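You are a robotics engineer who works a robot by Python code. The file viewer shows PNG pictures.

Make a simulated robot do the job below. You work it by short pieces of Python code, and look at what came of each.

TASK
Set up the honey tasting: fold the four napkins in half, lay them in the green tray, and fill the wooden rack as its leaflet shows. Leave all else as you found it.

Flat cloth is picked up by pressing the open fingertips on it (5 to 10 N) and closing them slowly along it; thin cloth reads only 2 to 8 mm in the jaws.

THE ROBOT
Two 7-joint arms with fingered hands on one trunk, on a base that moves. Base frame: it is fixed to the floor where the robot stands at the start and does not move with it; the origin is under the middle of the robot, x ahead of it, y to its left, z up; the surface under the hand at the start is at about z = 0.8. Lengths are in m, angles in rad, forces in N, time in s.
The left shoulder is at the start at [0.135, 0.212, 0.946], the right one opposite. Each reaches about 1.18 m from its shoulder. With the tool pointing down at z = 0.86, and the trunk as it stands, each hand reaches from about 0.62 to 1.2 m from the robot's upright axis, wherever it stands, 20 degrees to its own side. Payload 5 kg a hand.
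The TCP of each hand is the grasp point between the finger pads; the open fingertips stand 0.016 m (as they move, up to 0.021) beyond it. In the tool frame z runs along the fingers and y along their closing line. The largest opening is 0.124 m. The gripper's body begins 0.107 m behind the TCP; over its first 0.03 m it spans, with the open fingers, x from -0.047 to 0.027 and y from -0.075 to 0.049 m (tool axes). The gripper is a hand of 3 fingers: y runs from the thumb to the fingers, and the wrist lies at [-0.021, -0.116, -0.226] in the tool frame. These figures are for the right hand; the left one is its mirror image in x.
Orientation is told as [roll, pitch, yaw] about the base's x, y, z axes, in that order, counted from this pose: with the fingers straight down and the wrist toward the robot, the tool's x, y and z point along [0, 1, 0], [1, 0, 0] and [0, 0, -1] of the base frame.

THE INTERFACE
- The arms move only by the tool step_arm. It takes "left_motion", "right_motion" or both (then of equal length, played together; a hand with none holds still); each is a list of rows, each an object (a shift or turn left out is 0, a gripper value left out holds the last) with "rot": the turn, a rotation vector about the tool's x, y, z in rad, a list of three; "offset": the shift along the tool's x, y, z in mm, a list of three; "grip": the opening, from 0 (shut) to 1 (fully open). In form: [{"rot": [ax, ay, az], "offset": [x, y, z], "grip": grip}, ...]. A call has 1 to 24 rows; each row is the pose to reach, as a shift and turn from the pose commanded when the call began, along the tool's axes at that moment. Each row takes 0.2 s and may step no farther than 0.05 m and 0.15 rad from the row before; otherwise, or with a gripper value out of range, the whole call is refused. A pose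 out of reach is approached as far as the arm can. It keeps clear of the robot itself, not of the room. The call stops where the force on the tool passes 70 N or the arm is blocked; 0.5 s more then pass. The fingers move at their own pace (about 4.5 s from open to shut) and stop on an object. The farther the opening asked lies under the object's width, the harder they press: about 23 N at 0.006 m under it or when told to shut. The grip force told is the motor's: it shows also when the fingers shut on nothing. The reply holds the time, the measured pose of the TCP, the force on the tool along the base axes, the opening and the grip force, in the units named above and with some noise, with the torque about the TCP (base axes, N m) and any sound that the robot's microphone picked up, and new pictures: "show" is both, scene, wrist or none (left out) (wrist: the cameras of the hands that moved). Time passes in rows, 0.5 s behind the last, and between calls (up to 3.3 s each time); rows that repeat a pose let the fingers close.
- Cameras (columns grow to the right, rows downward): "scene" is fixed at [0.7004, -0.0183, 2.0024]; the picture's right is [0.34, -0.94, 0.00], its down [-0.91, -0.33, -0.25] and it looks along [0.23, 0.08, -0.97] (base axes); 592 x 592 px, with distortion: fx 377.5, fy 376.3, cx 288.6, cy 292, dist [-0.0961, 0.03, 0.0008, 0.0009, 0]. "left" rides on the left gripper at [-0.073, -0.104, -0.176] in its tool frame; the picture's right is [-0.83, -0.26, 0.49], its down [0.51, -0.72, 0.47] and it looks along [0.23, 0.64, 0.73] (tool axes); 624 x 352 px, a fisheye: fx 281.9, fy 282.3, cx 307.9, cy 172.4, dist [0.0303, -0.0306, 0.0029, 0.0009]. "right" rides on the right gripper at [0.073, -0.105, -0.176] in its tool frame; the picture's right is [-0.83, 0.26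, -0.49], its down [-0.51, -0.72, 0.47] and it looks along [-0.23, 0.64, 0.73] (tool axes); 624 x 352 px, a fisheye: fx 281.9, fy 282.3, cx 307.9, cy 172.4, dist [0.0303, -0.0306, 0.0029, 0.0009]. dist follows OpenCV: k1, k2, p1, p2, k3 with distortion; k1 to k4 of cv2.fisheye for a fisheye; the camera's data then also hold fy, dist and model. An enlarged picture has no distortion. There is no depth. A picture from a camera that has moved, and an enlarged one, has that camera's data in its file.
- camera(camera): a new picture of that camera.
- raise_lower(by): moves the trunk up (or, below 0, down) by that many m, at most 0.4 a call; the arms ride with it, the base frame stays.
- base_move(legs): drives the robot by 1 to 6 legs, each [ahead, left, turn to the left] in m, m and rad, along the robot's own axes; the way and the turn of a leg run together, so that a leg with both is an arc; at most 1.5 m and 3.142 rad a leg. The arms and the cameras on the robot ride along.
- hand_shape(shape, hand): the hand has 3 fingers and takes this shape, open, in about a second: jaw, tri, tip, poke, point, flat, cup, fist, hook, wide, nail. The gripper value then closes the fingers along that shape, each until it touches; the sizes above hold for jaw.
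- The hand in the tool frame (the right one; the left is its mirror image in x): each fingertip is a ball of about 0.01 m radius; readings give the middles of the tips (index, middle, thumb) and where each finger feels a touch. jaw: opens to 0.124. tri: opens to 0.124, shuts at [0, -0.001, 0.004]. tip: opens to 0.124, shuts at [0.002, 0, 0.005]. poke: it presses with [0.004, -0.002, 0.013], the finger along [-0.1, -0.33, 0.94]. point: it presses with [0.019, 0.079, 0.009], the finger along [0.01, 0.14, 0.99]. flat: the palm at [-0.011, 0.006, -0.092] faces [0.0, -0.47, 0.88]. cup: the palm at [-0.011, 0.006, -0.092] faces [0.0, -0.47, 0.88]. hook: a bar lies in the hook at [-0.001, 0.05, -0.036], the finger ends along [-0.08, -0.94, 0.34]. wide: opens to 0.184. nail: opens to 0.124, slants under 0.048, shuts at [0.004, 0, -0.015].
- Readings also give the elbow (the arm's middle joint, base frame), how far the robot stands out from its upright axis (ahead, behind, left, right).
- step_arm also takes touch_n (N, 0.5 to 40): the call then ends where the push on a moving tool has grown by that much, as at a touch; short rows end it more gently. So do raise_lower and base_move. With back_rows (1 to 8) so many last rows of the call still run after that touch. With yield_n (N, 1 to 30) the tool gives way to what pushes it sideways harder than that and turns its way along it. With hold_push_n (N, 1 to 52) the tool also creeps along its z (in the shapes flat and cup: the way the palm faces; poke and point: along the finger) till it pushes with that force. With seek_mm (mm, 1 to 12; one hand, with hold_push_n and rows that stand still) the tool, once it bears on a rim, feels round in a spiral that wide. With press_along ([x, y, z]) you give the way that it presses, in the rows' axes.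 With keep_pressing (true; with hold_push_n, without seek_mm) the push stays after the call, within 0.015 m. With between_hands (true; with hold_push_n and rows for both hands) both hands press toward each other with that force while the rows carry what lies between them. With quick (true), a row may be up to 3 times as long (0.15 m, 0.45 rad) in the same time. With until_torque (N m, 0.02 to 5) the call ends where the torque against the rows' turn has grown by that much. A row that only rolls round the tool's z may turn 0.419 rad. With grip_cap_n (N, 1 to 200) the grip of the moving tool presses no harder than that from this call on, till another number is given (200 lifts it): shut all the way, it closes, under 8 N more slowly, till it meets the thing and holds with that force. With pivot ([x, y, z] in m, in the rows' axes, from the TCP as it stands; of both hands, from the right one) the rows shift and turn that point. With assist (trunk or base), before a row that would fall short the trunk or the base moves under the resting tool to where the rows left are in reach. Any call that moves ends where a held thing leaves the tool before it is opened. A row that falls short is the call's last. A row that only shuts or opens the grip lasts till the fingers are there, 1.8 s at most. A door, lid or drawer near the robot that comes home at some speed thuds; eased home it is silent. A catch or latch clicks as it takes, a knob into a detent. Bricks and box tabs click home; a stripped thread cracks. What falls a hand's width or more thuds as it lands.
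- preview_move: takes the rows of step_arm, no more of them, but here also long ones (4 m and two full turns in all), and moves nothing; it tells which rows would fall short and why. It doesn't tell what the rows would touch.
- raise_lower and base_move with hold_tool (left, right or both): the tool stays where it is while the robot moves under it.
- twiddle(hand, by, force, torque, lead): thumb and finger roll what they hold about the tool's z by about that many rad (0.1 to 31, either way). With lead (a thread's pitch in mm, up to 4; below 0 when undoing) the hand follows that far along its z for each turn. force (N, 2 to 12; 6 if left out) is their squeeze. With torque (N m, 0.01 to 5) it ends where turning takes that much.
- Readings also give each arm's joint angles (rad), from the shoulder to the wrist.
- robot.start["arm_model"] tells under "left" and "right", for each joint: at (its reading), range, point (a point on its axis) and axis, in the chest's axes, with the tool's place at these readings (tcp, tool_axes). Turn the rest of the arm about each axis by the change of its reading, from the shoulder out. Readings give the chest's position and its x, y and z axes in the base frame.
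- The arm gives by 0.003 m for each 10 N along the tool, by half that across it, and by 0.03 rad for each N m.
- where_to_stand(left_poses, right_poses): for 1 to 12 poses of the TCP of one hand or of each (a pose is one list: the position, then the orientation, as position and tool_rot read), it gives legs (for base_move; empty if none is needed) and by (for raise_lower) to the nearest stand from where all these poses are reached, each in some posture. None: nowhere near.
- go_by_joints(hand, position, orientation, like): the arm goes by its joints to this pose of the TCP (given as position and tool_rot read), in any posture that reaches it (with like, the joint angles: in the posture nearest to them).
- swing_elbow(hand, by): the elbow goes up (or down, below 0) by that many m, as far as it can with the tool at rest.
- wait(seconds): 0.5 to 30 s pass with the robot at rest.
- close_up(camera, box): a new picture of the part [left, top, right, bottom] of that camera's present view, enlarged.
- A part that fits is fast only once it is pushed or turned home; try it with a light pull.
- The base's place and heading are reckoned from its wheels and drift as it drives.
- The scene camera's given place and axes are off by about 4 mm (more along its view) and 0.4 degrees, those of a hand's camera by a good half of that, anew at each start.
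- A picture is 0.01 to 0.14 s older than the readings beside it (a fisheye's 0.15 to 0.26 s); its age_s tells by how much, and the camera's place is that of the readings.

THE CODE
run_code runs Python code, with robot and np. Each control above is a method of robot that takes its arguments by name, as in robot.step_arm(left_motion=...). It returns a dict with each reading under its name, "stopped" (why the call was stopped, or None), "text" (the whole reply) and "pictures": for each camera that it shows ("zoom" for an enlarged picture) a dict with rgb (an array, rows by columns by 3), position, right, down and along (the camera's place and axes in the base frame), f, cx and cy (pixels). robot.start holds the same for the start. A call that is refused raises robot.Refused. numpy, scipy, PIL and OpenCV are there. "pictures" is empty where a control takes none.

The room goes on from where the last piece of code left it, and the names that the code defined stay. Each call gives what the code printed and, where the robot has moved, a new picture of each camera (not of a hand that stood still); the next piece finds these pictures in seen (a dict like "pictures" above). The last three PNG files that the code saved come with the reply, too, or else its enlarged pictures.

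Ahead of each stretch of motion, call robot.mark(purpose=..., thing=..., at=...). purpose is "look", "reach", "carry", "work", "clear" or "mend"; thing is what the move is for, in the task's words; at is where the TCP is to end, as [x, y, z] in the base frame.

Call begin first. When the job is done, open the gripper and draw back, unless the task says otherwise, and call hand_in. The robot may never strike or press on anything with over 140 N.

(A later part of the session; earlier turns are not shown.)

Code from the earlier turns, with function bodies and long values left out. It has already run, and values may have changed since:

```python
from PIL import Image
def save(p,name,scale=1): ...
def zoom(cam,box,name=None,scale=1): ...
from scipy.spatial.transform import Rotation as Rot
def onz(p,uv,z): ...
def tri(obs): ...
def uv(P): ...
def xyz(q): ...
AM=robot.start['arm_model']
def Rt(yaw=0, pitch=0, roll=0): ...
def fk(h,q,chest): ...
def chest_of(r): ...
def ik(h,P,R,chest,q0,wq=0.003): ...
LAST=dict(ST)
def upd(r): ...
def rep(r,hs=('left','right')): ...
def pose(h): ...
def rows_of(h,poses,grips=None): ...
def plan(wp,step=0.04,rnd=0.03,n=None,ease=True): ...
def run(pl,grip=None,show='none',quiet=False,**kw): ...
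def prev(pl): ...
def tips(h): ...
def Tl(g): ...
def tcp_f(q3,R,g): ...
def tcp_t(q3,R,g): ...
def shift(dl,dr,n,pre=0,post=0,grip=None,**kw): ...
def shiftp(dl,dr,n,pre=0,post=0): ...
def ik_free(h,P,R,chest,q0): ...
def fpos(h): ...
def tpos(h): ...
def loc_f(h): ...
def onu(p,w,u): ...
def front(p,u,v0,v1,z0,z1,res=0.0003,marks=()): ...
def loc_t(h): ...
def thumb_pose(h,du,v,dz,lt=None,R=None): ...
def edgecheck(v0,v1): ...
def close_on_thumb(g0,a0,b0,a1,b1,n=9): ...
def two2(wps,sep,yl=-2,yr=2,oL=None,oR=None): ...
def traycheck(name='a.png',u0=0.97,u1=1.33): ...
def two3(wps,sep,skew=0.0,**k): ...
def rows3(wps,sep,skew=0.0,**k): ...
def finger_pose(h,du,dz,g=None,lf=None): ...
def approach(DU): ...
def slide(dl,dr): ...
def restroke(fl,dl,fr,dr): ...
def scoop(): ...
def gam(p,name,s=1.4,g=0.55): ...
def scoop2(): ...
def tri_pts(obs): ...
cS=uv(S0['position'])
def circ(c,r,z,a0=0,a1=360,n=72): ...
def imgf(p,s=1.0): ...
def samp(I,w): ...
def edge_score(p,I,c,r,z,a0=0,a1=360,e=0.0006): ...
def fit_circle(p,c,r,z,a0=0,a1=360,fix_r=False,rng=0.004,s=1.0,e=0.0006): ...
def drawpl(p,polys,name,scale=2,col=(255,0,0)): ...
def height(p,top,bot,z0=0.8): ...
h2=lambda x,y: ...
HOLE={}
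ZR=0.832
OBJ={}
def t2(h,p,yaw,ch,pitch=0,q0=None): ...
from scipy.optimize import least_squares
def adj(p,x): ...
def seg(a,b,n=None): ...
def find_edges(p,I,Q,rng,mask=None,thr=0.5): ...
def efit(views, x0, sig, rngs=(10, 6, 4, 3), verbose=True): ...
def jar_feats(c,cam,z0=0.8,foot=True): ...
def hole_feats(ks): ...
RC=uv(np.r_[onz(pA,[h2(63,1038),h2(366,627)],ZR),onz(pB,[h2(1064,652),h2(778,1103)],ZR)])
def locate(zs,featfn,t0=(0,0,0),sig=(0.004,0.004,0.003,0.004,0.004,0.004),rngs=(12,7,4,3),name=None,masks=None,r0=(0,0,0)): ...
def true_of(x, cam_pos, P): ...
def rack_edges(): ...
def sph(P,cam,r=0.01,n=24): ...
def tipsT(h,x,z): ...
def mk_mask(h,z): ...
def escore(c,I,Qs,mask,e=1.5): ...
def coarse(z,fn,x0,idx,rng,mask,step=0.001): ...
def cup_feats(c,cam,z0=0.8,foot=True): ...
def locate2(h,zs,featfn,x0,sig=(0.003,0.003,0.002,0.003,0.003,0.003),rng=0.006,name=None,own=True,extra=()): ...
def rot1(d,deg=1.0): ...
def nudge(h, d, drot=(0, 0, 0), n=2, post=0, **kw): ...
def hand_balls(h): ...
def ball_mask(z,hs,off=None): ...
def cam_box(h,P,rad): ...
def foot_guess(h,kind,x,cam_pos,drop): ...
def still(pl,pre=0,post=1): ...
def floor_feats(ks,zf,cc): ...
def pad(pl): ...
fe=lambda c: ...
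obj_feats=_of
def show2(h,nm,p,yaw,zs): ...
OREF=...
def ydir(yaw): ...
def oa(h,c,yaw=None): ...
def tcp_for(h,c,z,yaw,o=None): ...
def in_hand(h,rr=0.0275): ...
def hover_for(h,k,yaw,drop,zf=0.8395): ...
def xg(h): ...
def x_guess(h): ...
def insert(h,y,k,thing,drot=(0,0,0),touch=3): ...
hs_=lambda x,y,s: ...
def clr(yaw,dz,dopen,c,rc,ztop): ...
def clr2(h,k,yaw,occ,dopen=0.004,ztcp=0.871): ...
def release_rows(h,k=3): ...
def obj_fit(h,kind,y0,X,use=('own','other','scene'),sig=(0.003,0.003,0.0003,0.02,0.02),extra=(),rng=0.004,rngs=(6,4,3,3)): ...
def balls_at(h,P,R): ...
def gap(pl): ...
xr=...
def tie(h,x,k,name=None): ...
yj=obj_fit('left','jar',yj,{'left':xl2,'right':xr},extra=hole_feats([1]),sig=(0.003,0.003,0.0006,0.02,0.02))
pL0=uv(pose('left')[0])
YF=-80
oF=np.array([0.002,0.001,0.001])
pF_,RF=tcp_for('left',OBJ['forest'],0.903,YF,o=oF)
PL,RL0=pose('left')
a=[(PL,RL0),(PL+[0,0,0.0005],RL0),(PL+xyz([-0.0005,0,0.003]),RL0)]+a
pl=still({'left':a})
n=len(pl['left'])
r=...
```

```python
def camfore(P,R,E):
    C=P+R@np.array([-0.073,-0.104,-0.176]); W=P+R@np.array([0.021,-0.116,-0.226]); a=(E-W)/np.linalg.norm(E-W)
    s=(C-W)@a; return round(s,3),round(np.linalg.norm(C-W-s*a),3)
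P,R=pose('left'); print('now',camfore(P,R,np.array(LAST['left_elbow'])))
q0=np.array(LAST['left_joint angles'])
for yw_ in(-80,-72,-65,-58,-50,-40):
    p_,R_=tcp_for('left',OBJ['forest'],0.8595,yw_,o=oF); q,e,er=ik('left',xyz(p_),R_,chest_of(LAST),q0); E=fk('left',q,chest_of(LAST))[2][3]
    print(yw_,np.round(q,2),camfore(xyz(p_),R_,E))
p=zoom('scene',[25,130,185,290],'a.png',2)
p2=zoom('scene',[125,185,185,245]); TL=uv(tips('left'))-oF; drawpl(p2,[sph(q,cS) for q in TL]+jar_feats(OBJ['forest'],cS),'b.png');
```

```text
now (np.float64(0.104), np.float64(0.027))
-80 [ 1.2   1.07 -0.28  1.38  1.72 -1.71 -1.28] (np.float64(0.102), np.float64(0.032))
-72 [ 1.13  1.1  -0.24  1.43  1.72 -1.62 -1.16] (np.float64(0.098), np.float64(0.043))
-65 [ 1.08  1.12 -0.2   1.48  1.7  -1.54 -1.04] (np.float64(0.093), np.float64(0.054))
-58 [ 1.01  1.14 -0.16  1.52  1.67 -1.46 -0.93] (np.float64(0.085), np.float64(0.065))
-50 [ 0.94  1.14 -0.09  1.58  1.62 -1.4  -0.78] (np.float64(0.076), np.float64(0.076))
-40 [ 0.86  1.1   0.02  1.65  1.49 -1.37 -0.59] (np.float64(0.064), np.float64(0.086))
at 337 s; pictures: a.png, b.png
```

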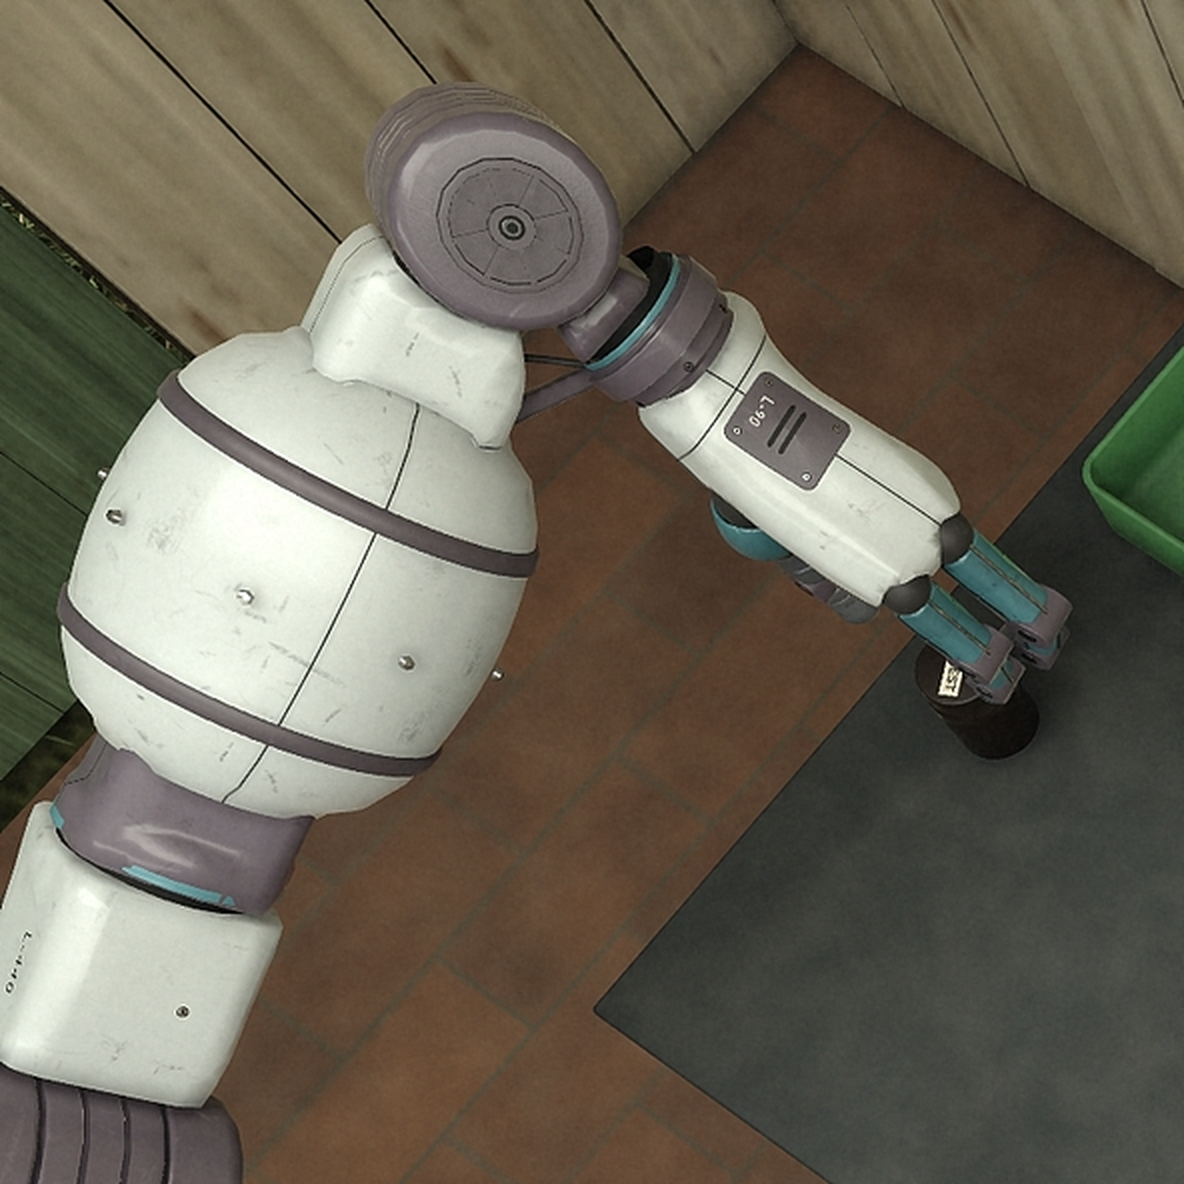

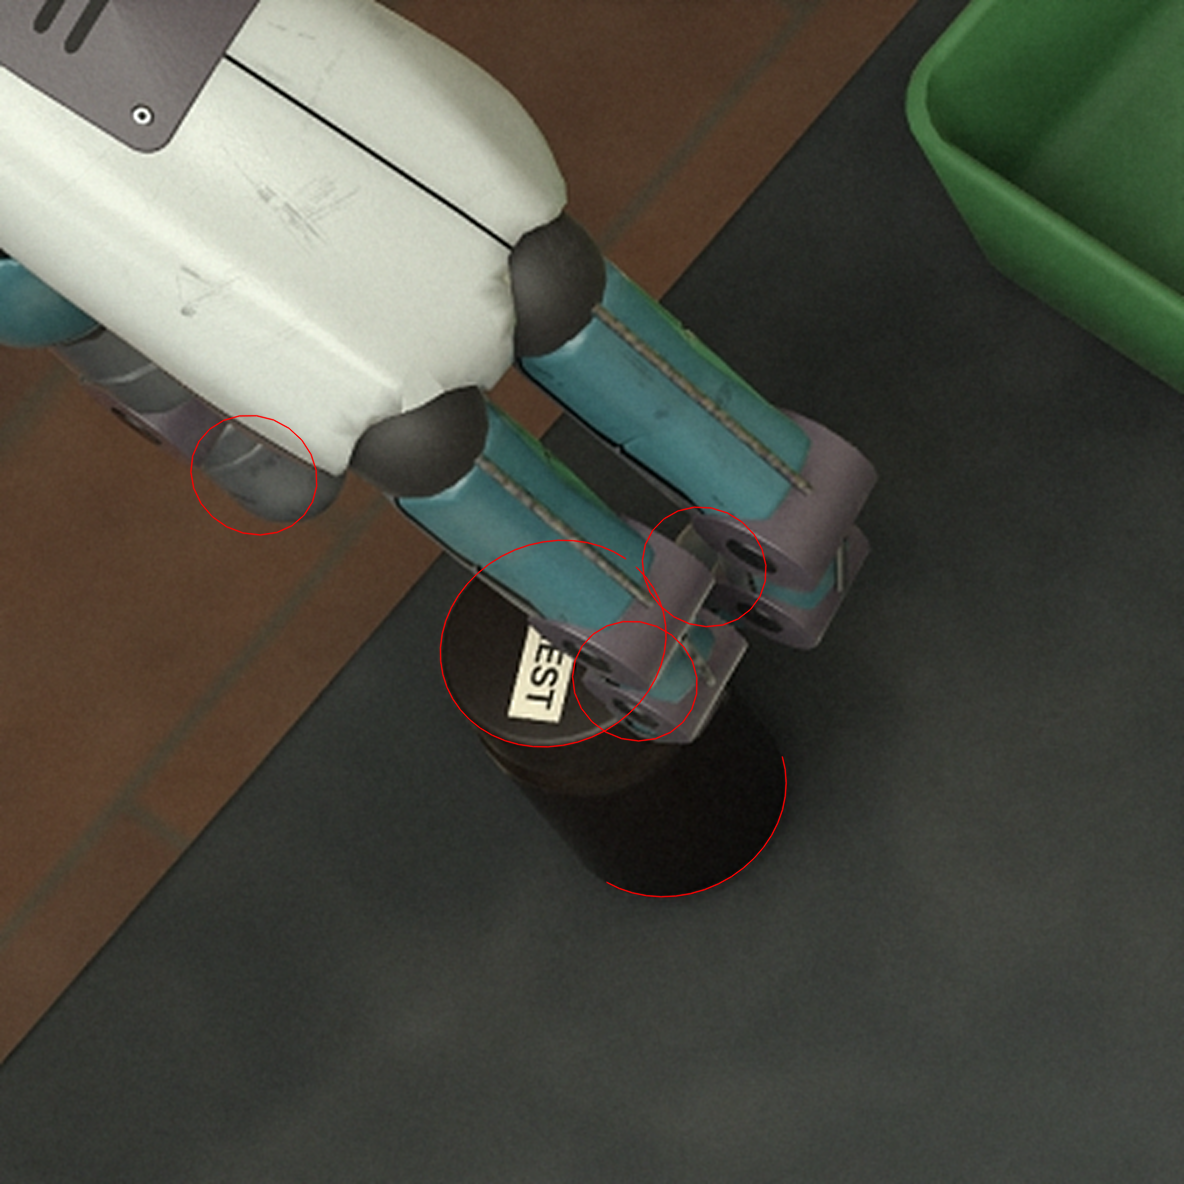

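```python
def ik_el(h,P,R,ez,q0):
    lo,hi=np.array(AM[h]['range']).T; ch=chest_of(LAST)
    def f(q):
        p,r,pts=fk(h,q,ch); return np.r_[p-P,0.3*Rot.from_matrix(r@R.T).as_rotvec(),0.1*(pts[3][2]-ez),0.0005*(q-q0)]
    s=least_squares(f,np.clip(q0,lo+1e-3,hi-1e-3),bounds=(lo,hi)); return s.x,np.linalg.norm(f(s.x)[:6]),fk(h,s.x,ch)[2][3]
for yw_ in(-80,-70,-60,-50,20,62):
    p_,R_=tcp_for('left',OBJ['forest'],0.8595,yw_,o=oF)
    for ez in(0.97,1.1,1.2,1.3):
        q,e,E=ik_el('left',xyz(p_),R_,ez,q0); print(yw_,ez,'err %.3f'%e,np.round(q,2),np.round(uv(E),2),camfore(xyz(p_),R_,E))
# for comparison: hole 0, where the camera saw freely
q=np.array([1.59,0.48,-0.7,1.38,1.36,-1.48,-0.68]); p_,R_,pts=fk('left',q,chest_of(LAST)); print(camfore(p_,R_,pts[3]))
```

```text
-80 0.97 err 0.000 [ 1.19  1.05 -0.24  1.38  1.7  -1.73 -1.28] [0.44 0.92 0.97] (np.float64(0.103), np.float64(0.03))
-80 1.1 err 0.000 [ 1.73  1.3  -1.17  1.38  2.1  -1.41 -1.39] [0.42 0.96 1.1 ] (np.float64(0.089), np.float64(0.059))
-80 1.2 err 0.000 [ 2.57  1.26 -2.28  1.38  2.43 -1.21 -1.55] [0.44 0.96 1.2 ] (np.float64(0.075), np.float64(0.076))
-80 1.3 err 0.000 [ 2.74  1.19 -2.57  1.38  2.58 -1.15 -1.64] [0.45 0.95 1.24] (np.float64(0.07), np.float64(0.081))
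-70 0.97 err 0.000 [ 1.11  1.08 -0.19  1.44  1.69 -1.62 -1.12] [0.42 0.93 0.97] (np.float64(0.098), np.float64(0.044))
-70 1.1 err 0.000 [ 1.66  1.34 -1.1   1.44  2.07 -1.29 -1.22] [0.4  0.97 1.1 ] (np.float64(0.082), np.float64(0.069))
-70 1.2 err 0.000 [ 2.63  1.3  -2.34  1.44  2.4  -1.1  -1.39] [0.42 0.96 1.2 ] (np.float64(0.069), np.float64(0.082))
-70 1.3 err 0.000 [ 2.78  1.25 -2.57  1.44  2.51 -1.05 -1.46] [0.43 0.96 1.23] (np.float64(0.065), np.float64(0.085))
-60 0.97 err 0.000 [ 1.02  1.11 -0.14  1.51  1.66 -1.51 -0.96] [0.4  0.94 0.97] (np.float64(0.089), np.float64(0.06))
-60 1.1 err 0.000 [ 1.55  1.38 -1.    1.51  2.01 -1.18 -1.05] [0.38 0.97 1.1 ] (np.float64(0.072), np.float64(0.08))
-60 1.2 err 0.000 [ 2.72  1.34 -2.41  1.51  2.34 -0.98 -1.21] [0.4  0.97 1.2 ] (np.float64(0.059), np.float64(0.09))
-60 1.3 err 0.001 [ 2.82  1.31 -2.57  1.51  2.41 -0.95 -1.25] [0.4  0.97 1.22] (np.float64(0.056), np.float64(0.091))
-50 0.97 err 0.000 [ 0.94  1.13 -0.08  1.58  1.6  -1.41 -0.78] [0.38 0.94 0.97] (np.float64(0.076), np.float64(0.075))
-50 1.1 err 0.000 [ 1.42  1.41 -0.88  1.58  1.93 -1.08 -0.85] [0.37 0.98 1.1 ] (np.float64(0.058), np.float64(0.09))
-50 1.2 err 0.000 [ 2.82  1.38 -2.51  1.58  2.25 -0.87 -1.  ] [0.38 0.97 1.2 ] (np.float64(0.045), np.float64(0.097))
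-50 1.3 err 0.001 [ 2.86  1.36 -2.57  1.58  2.27 -0.86 -1.01] [0.38 0.97 1.21] (np.float64(0.044), np.float64(0.098))
20 0.97 err 0.000 [ 0.76  1.16 -0.03  1.94  0.82 -1.37  0.71] [0.34 0.95 0.97] (np.float64(-0.051), np.float64(0.094))
20 1.1 err 0.000 [ 1.12  1.45 -0.62  1.94  0.95 -1.12  0.92] [0.34 0.98 1.1 ] (np.float64(-0.072), np.float64(0.079))
20 1.2 err 0.000 [ 2.93  1.44 -2.57  1.94  1.01 -0.94  1.05] [0.35 0.98 1.19] (np.float64(-0.081), np.float64(0.07))
20 1.3 err 0.001 [ 2.93  1.44 -2.57  1.93  1.02 -0.94  1.06] [0.35 0.98 1.19] (np.float64(-0.081), np.float64(0.07))
62 0.97 err 0.000 [ 1.08  1.11 -0.37  1.92  0.57 -1.82  1.41] [0.41 0.93 0.97] (np.float64(-0.078), np.float64(0.073))
62 1.1 err 0.000 [ 1.7   1.33 -1.2   1.92  0.81 -1.61  1.66] [0.41 0.97 1.1 ] (np.float64(-0.095), np.float64(0.049))
62 1.2 err 0.000 [ 2.6   1.29 -2.24  1.92  0.95 -1.43  1.81] [0.42 0.96 1.2 ] (np.float64(-0.103), np.float64(0.028))
62 1.3 err 0.000 [ 2.84  1.21 -2.57  1.92  1.02 -1.32  1.88] [0.44 0.95 1.25] (np.float64(-0.106), np.float64(0.018))
(np.float64(0.074), np.float64(0.077))
at 337 s; pictures: none, as the robot has not moved
```

```python
robot.mark(purpose='mend',thing='forest jar',at=[float(q) for q in pose('left')[0]])
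r=upd(robot.swing_elbow(hand='left',by=0.18)); rep(r,('left',))
print('now',camfore(*pose('left'),np.array(LAST['left_elbow'])))
```

```text
t 340.6 stopped None
left uvz [0.868  0.8557 0.9057] rpy [  0.    0.4 -78.7] F [0.1, -0.2, 0.0] open 0.0554 gf 0.0 elbow [0.43 0.96 1.17] q [ 2.38  1.31 -1.91  1.39  2.28 -1.34 -1.42]
now (np.float64(0.085), np.float64(0.065))
at 341 s; pictures: scene
```

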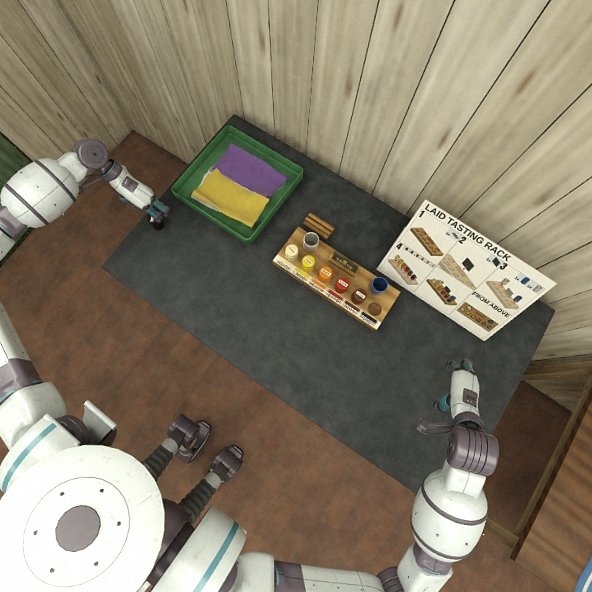

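```python
f=robot.camera(camera='left')['pictures']['left']; save(f,'b.png',1.5)
zl=zoom('left',[250,150,450,340])
xl=locate2('left',zl,lambda c:jar_feats(OBJ['forest'],c)+[seg((0.66,0.912,0.8),(0.95,0.912,0.8))][:0],np.r_[-0.002,-0.001,-0.0005,np.radians([0.2,0.5,-0.6])],sig=(0.003,0.003,0.001,0.0005,0.0005,0.0005),rng=0.008,name='a.png')
p=zoom('scene',[0,130,185,290],'c.png',1.5)
```

```text
n 51 median px 0.40 inl 0.80
left dt [-0.  -1.9 -0.2] dr [ 0.2  0.5 -0.6] arm-scene at tcp [2.5 2.2 1.3]
at 341 s; pictures: b.png, a.png, c.png
```

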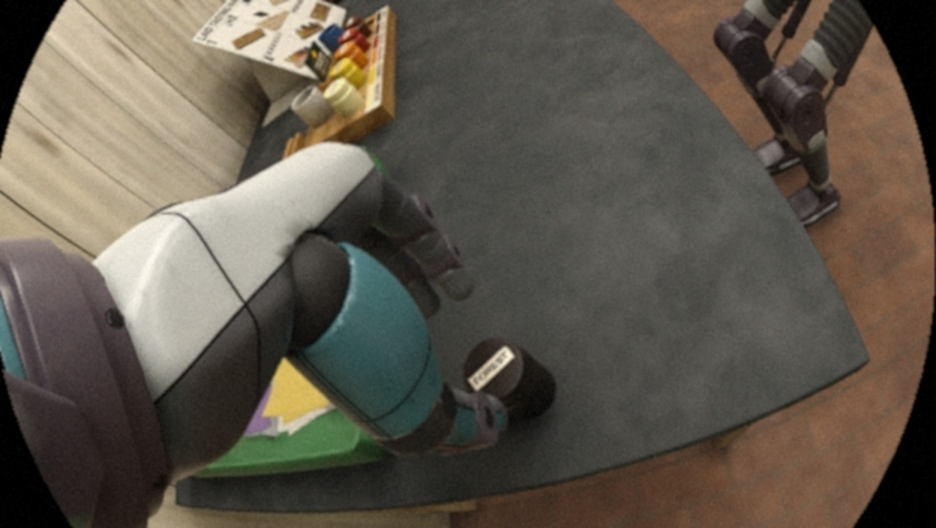

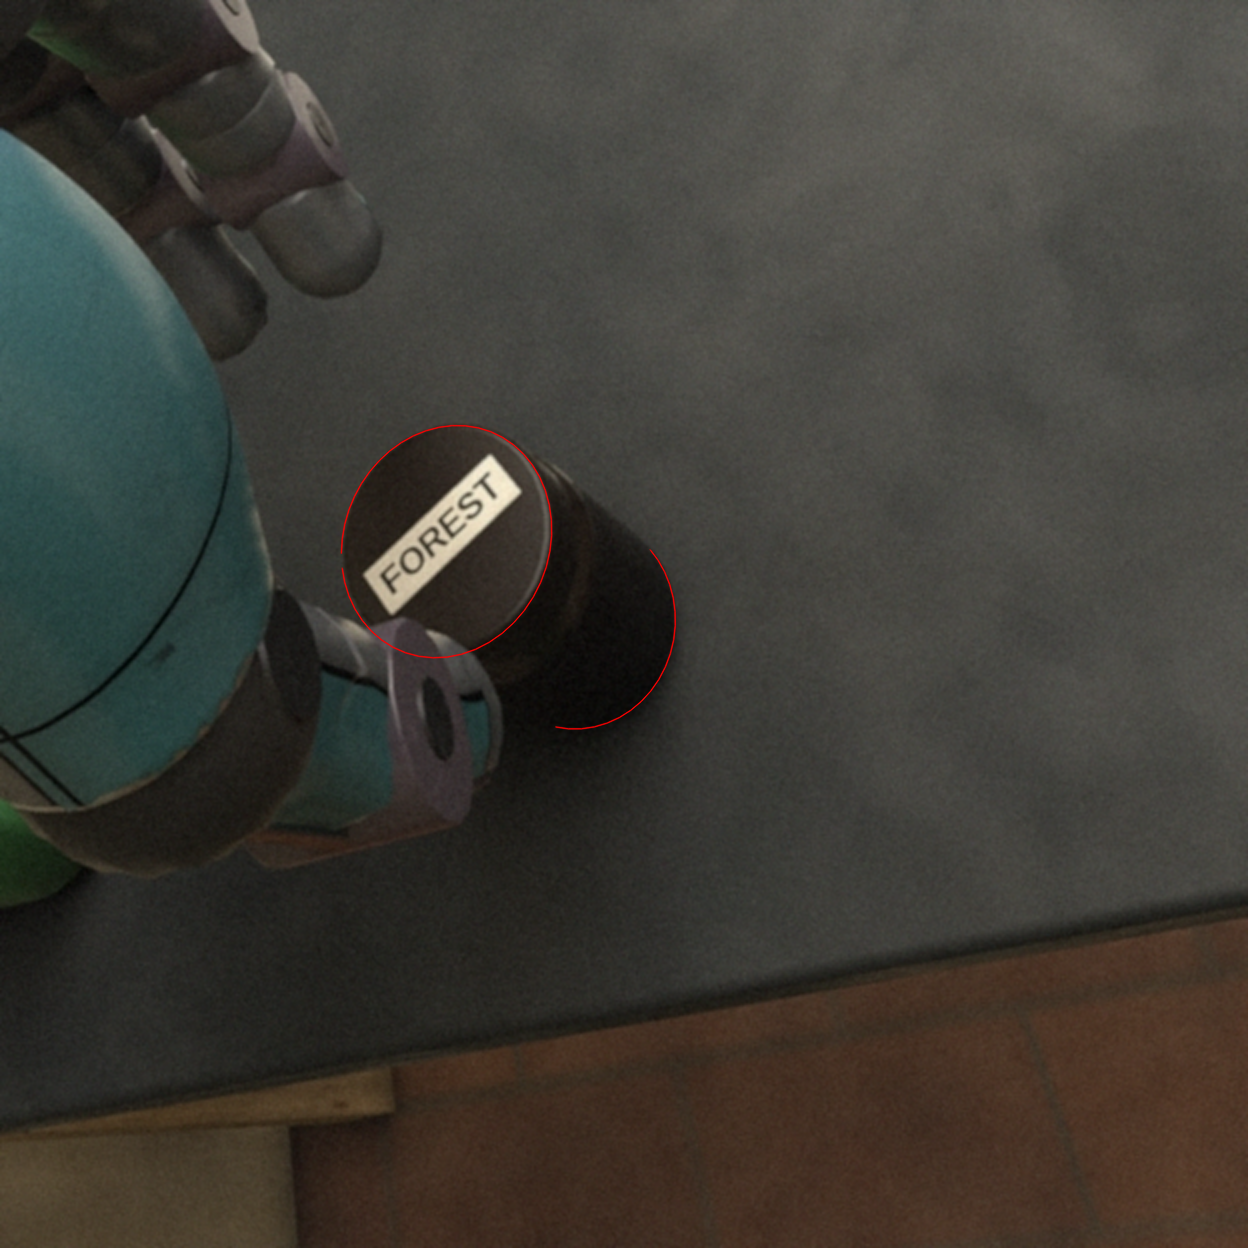

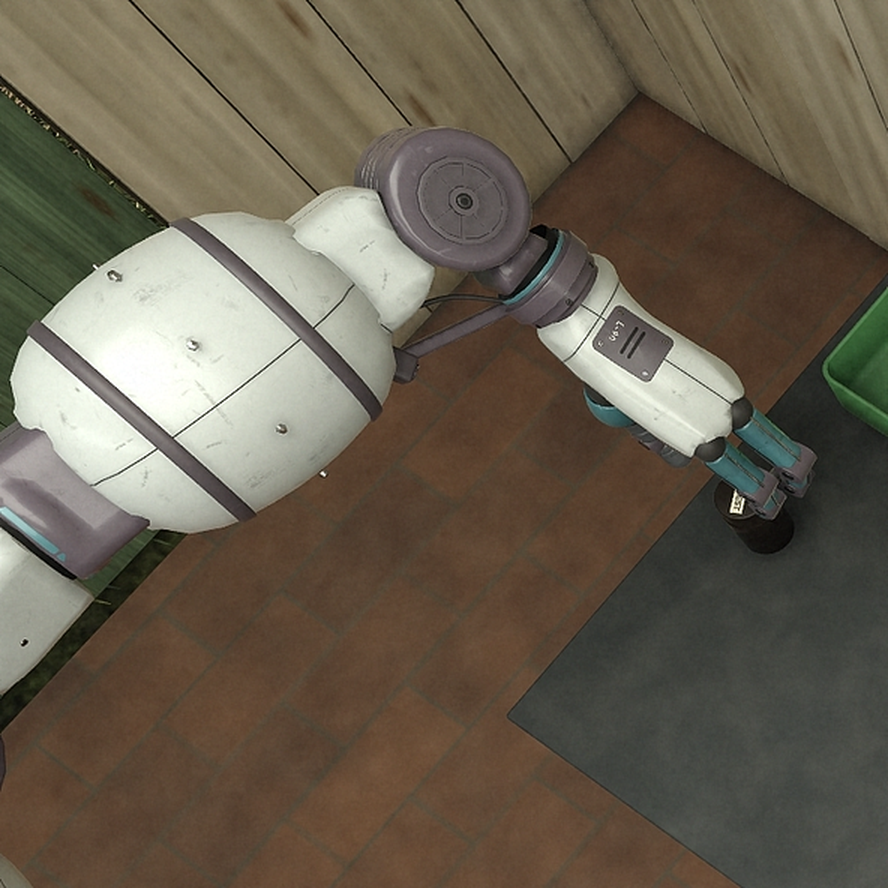

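```python
YF=-76; oF=np.array([0.0025,0.0022,0.0013])
pF_,RF=tcp_for('left',OBJ['forest'],0.8595,YF,o=oF)
pl=plan({'left':[(pF_+[0,0,0.02],RF),(pF_,RF)]},step=0.014,rnd=0.01); k=len(pl['left'])
pl={'left':pl['left']+[pl['left'][-1]]}
robot.mark(purpose='reach',thing='forest jar',at=[float(q) for q in xyz(pF_)])
r=run(pl,grip=[None]*k+[0.0])
print(LAST['left_fingertips'],in_hand('left'),camfore(*pose('left'),np.array(LAST['left_elbow'])))
```

```text
t 343.6 stopped None
left uvz [0.868  0.8573 0.8612] rpy [ -0.4  -0.1 -75.3] F [0.4, 0.0, 0.4] open 0.029 gf 8.3 elbow [0.43 0.96 1.17] q [ 2.33  1.32 -1.95  1.39  2.31 -1.24 -1.43]
{'left_touch': [[-0.0068, 0.0172, 0.0063], [0.0114, 0.0164, 0.0048], [0.001, -0.0204, 0.0042]], "left joints allow a turn about the tool's z of": [1.92, -3.84]}
[[-0.0083, 0.0238, 0.0053], [0.0165, 0.0219, 0.0055], [0.0006, -0.0288, 0.0038]] [0.0042 0.0028] (np.float64(0.079), np.float64(0.073))
at 344 s; pictures: scene, left
```

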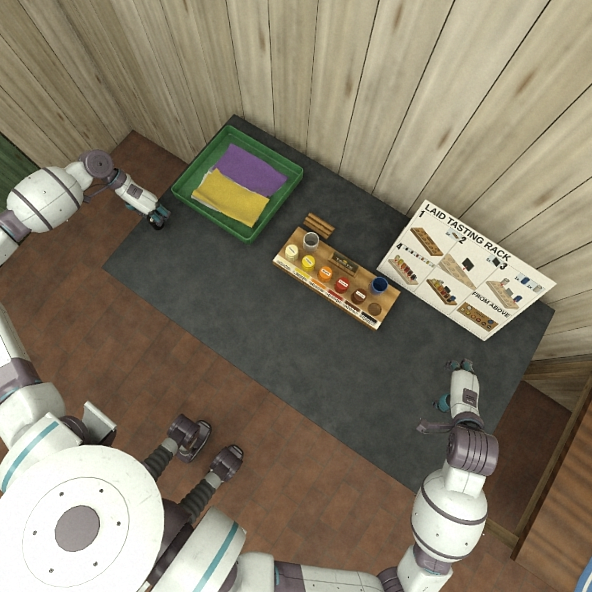

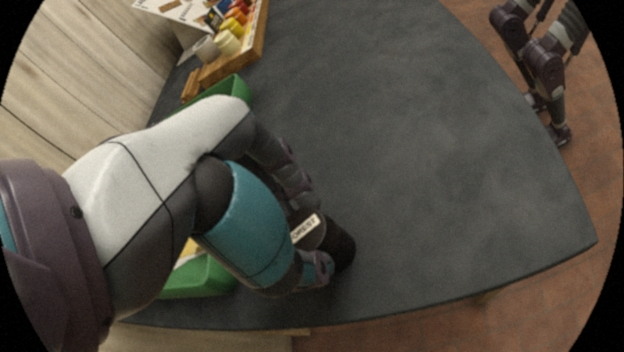

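```python
OREF['left'].append(((1.035,0.081),-27,(0.012,0.0055,0.002)))
pL0=uv(pose('left')[0]); pH5,RH5=hover_for('left',5,-26,0.0572)
pl=plan({'left':[(pL0+[0,-0.004,0.04],Rt(-70,0)),(pL0+[0.015,-0.12,0.075],Rt(-52,0)),([0.955,0.36,0.955],Rt(-30,0)),(pH5+[-0.025,0.02,0.055],RH5),(pH5+[0,0,0.026],RH5),(pH5,RH5)]},step=0.046,rnd=0.025)
print(len(pl['left'])); pl=still(pl); r=prev(pl)
if 'every row is in reach' in r['text']:
    robot.mark(purpose='carry',thing='forest jar',at=[float(q) for q in xyz(pH5)])
    r=run(pl)
    print(camfore(*pose('left'),np.array(LAST['left_elbow'])))
```

```text
23
every row is in reach
left fingertips at the last pose, as now bent (base frame): [[1.043, -0.215, 0.895], [1.057, -0.195, 0.895], [1.008, -0.174, 0.895]]
t 348.9 stopped None
left uvz [1.0454 0.0839 0.8994] rpy [ -0.1  -0.3 -25. ] F [0.0, -0.3, -0.9] open 0.0278 gf 11.8 elbow [0.74 0.53 1.24] q [ 2.37  0.11 -1.95  1.36  1.31 -0.84  1.01]
{'left_touch': [[-0.0078, 0.0167, 0.0058], [0.0106, 0.0164, 0.0045], [0.0007, -0.0207, 0.0039]], "left joints allow a turn about the tool's z of": [1.745, -1.745]}
(np.float64(-0.077), np.float64(0.075))
at 349 s; pictures: scene, left
```

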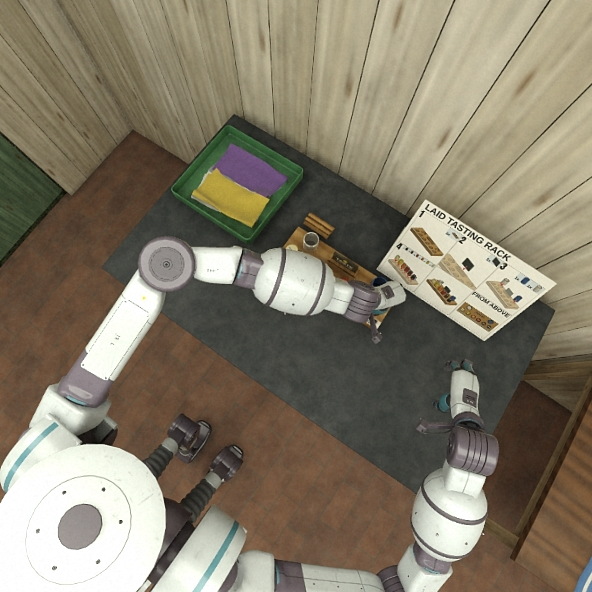

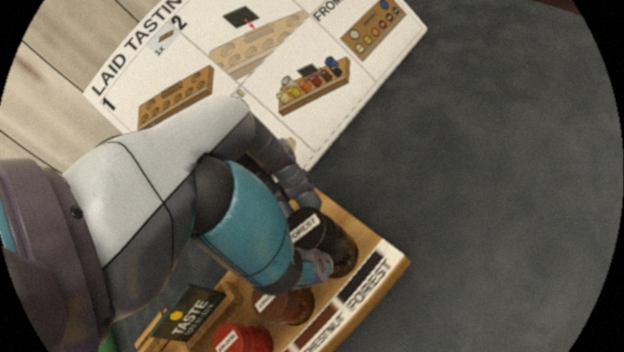

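```python
zl=zoom('left',[230,160,440,352])
lids=lambda ks:[circ(HOLE[k],0.0198,0.876,n=40) for k in ks]
xl=locate2('left',zl,lambda c:[seg(RC[3],RC[3]+[0,0.2,0]),seg(RC[3]+[0.07,0,0],RC[3]),seg(RC[3]-[0,0,0.031],RC[3]+[0,0.2,-0.031])]+lids([3]),x_guess('left'),name='a.png',sig=(0.003,0.003,0.0015,0.002,0.002,0.002))
zr=zoom('right',[60,30,240,190])
xr=locate2('right',zr,lambda c:[seg(RC[3],RC[0]),seg(RC[2],RC[3])]+cup_feats(HOLE['R'],c,0.8148,False)+lids([2,3]),xr,rng=0.002,name='b.png')
xl2=tie('left',xl,5); xr2=tie('right',xr,5)
y0=foot_guess('left','jar',xl2,zl['position'],0.0572); print(y0)
yj=obj_fit('left','jar',y0,{'left':xl2,'right':xr2},use=('own','other'),extra=hole_feats([5]),sig=(0.003,0.003,0.0006,0.02,0.02))
print('to go mm',np.round((np.r_[HOLE[5][:2],ZR]-yj[:3])*1000,1))
```

```text
n 196 median px 0.08 inl 0.96
left dt [-8.9 -8.5  0.8] dr [ 0.21  0.7  -0.58] arm-scene at tcp [10.9  9.1  0.6]
n 386 median px 0.14 inl 0.85
right dt [-13.2  -8.3   3. ] dr [ 0.09 -0.38 -1.13] arm-scene at tcp [13.1 10.6 -3.8]
tie shift mm -1.4 0.6 score 27.2
tie shift mm -0.2 0.0 score 25.3
[1.0341 0.0771 0.8416 0.     0.    ]
n 118 median px 0.87 inl 0.55
foot mm [1029.1   80.5  842.5] lean deg [ 2.3 -1.7]
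to go mm [  5.9   1.1 -10.5]
at 349 s; pictures: a.png, b.png, c.png
```

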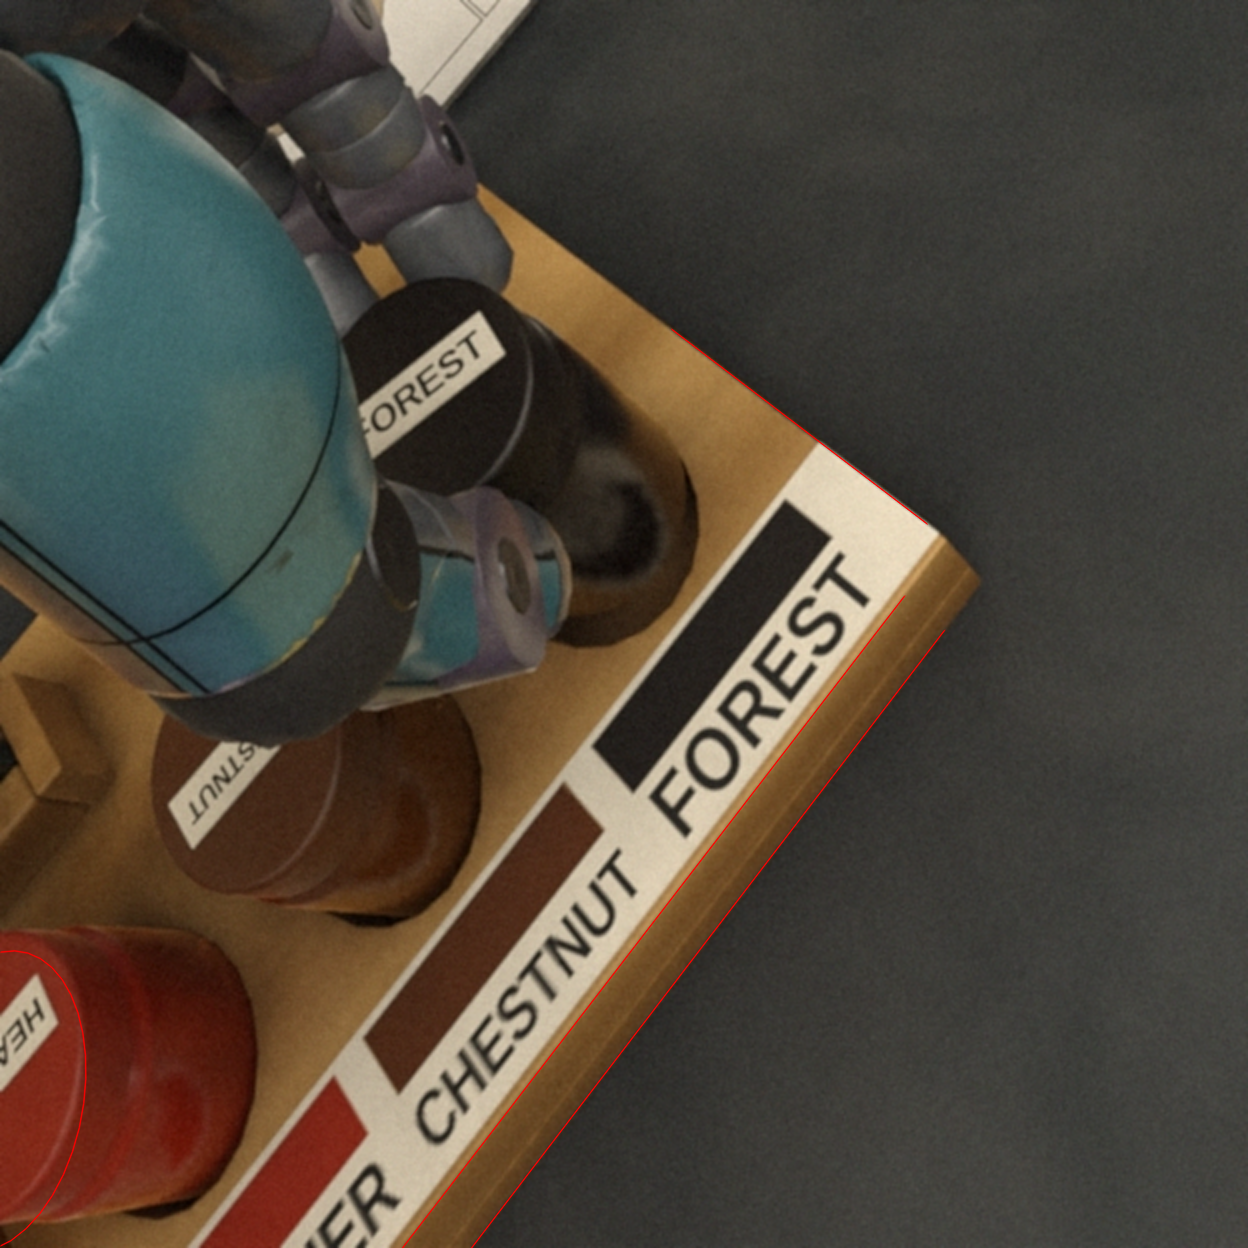

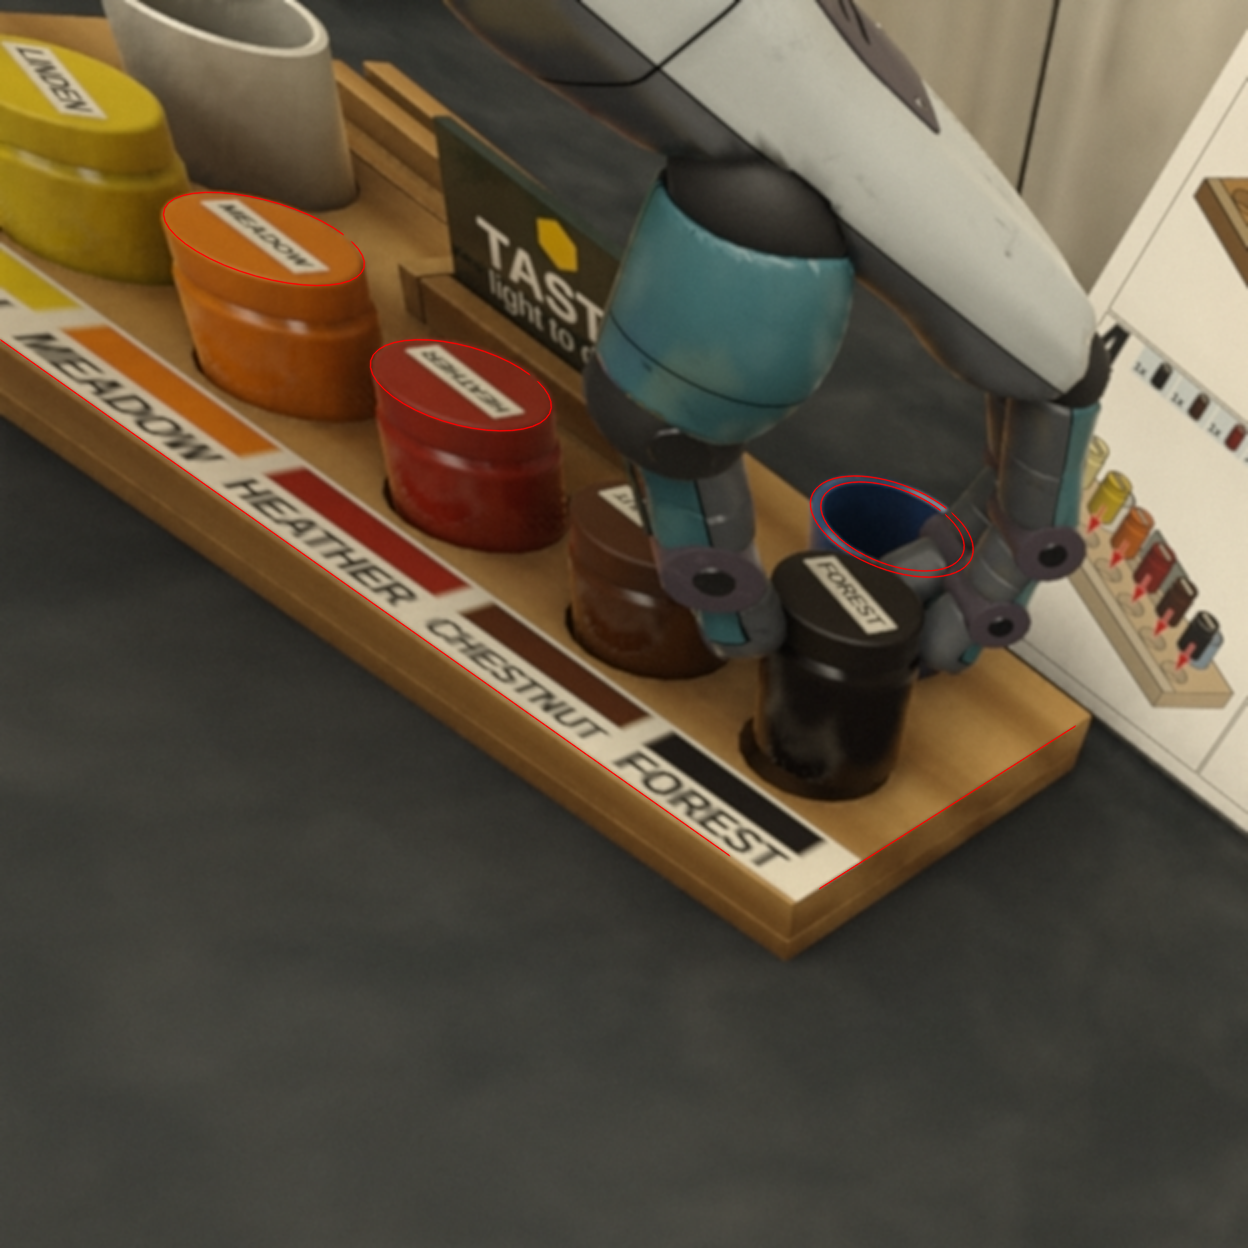

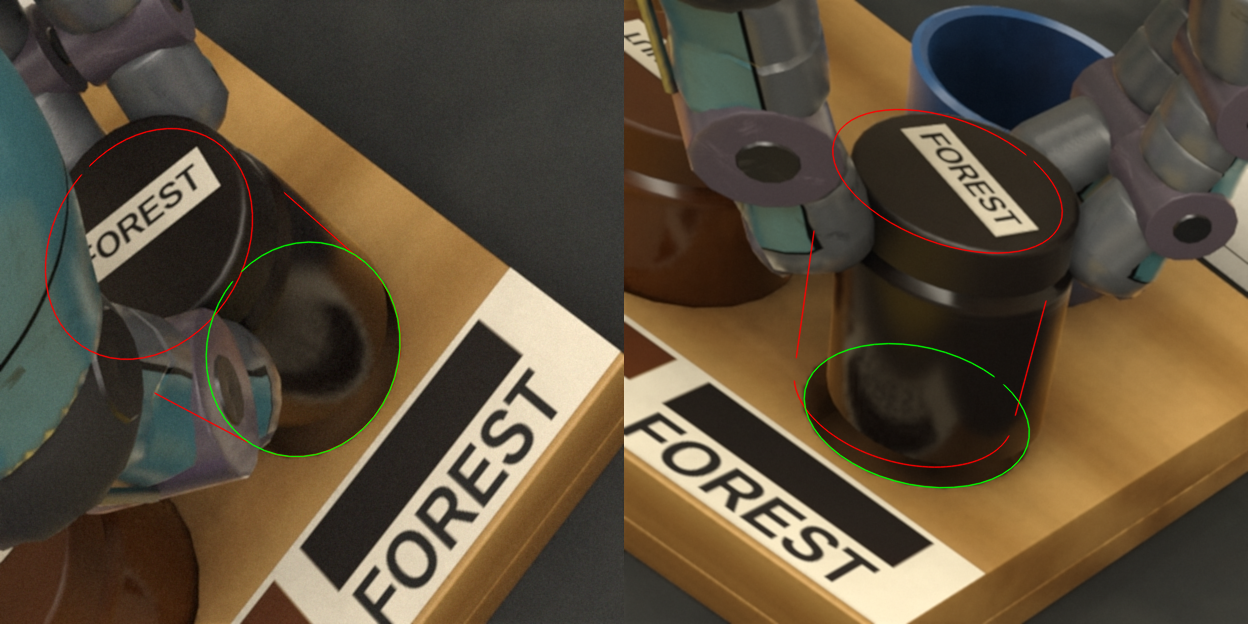

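```python
C=xyz(np.array(y0[:3])+[0,0,0.028])
zo=zoom('left',cam_box('left',C,0.052)); zz=zoom('right',cam_box('right',C,0.052))
A=adj(zo,xl2); B=adj(zz,xr2)
for a,b in[((199,148),(1037-624,228)),((221,187),(999-624,236))]:
    X,e=tri([(A,a),(B,b)]); print(np.round(uv(X)*1000,1),np.round(np.array(e)*1000,2))
zt=uv(X)[2]
L4=uv(onz(B,[(901-624,130),(940-624,125),(1037-624,228),(999-624,236)],zt)); ctr=L4.mean(0); print('label centre',np.round(ctr*1000,1))
_of=obj_feats
obj_feats=lambda k,y,c:_of(k,y,c)[1:]
yj=obj_fit('left','jar',np.r_[ctr[:2],zt-0.0625,0,0],{'left':xl2,'right':xr2},use=('other','own'),extra=hole_feats([5]),sig=(0.001,0.001,0.001,0.02,0.02),rng=0,rngs=(5,4,3))
obj_feats=_of
print('to go mm',np.round((np.r_[HOLE[5][:2],ZR]-yj[:3])*1000,1))
ims=[]
for c in(A,B):
    c2=dict(c); c2['rgb']=(255*(c['rgb']/255.)**0.55).astype(np.uint8); ims.append(drawpl(c2,obj_feats('jar',yj,uv(c['position'])),None,2))
Image.fromarray(ims[0]).save('a.png'); Image.fromarray(ims[1]).save('b.png')
```

```text
[1034.4   61.5  905.1] [0.3 0.3]
[1027.1   63.9  904. ] [0.49 0.49]
label centre [1035.2   77.7  904. ]
n 79 median px 0.58 inl 0.77
foot mm [1035.8   78.7  840.8] lean deg [-0.  -1.1]
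to go mm [-0.8  2.8 -8.8]
at 349 s; pictures: c.png, a.png, b.png
```

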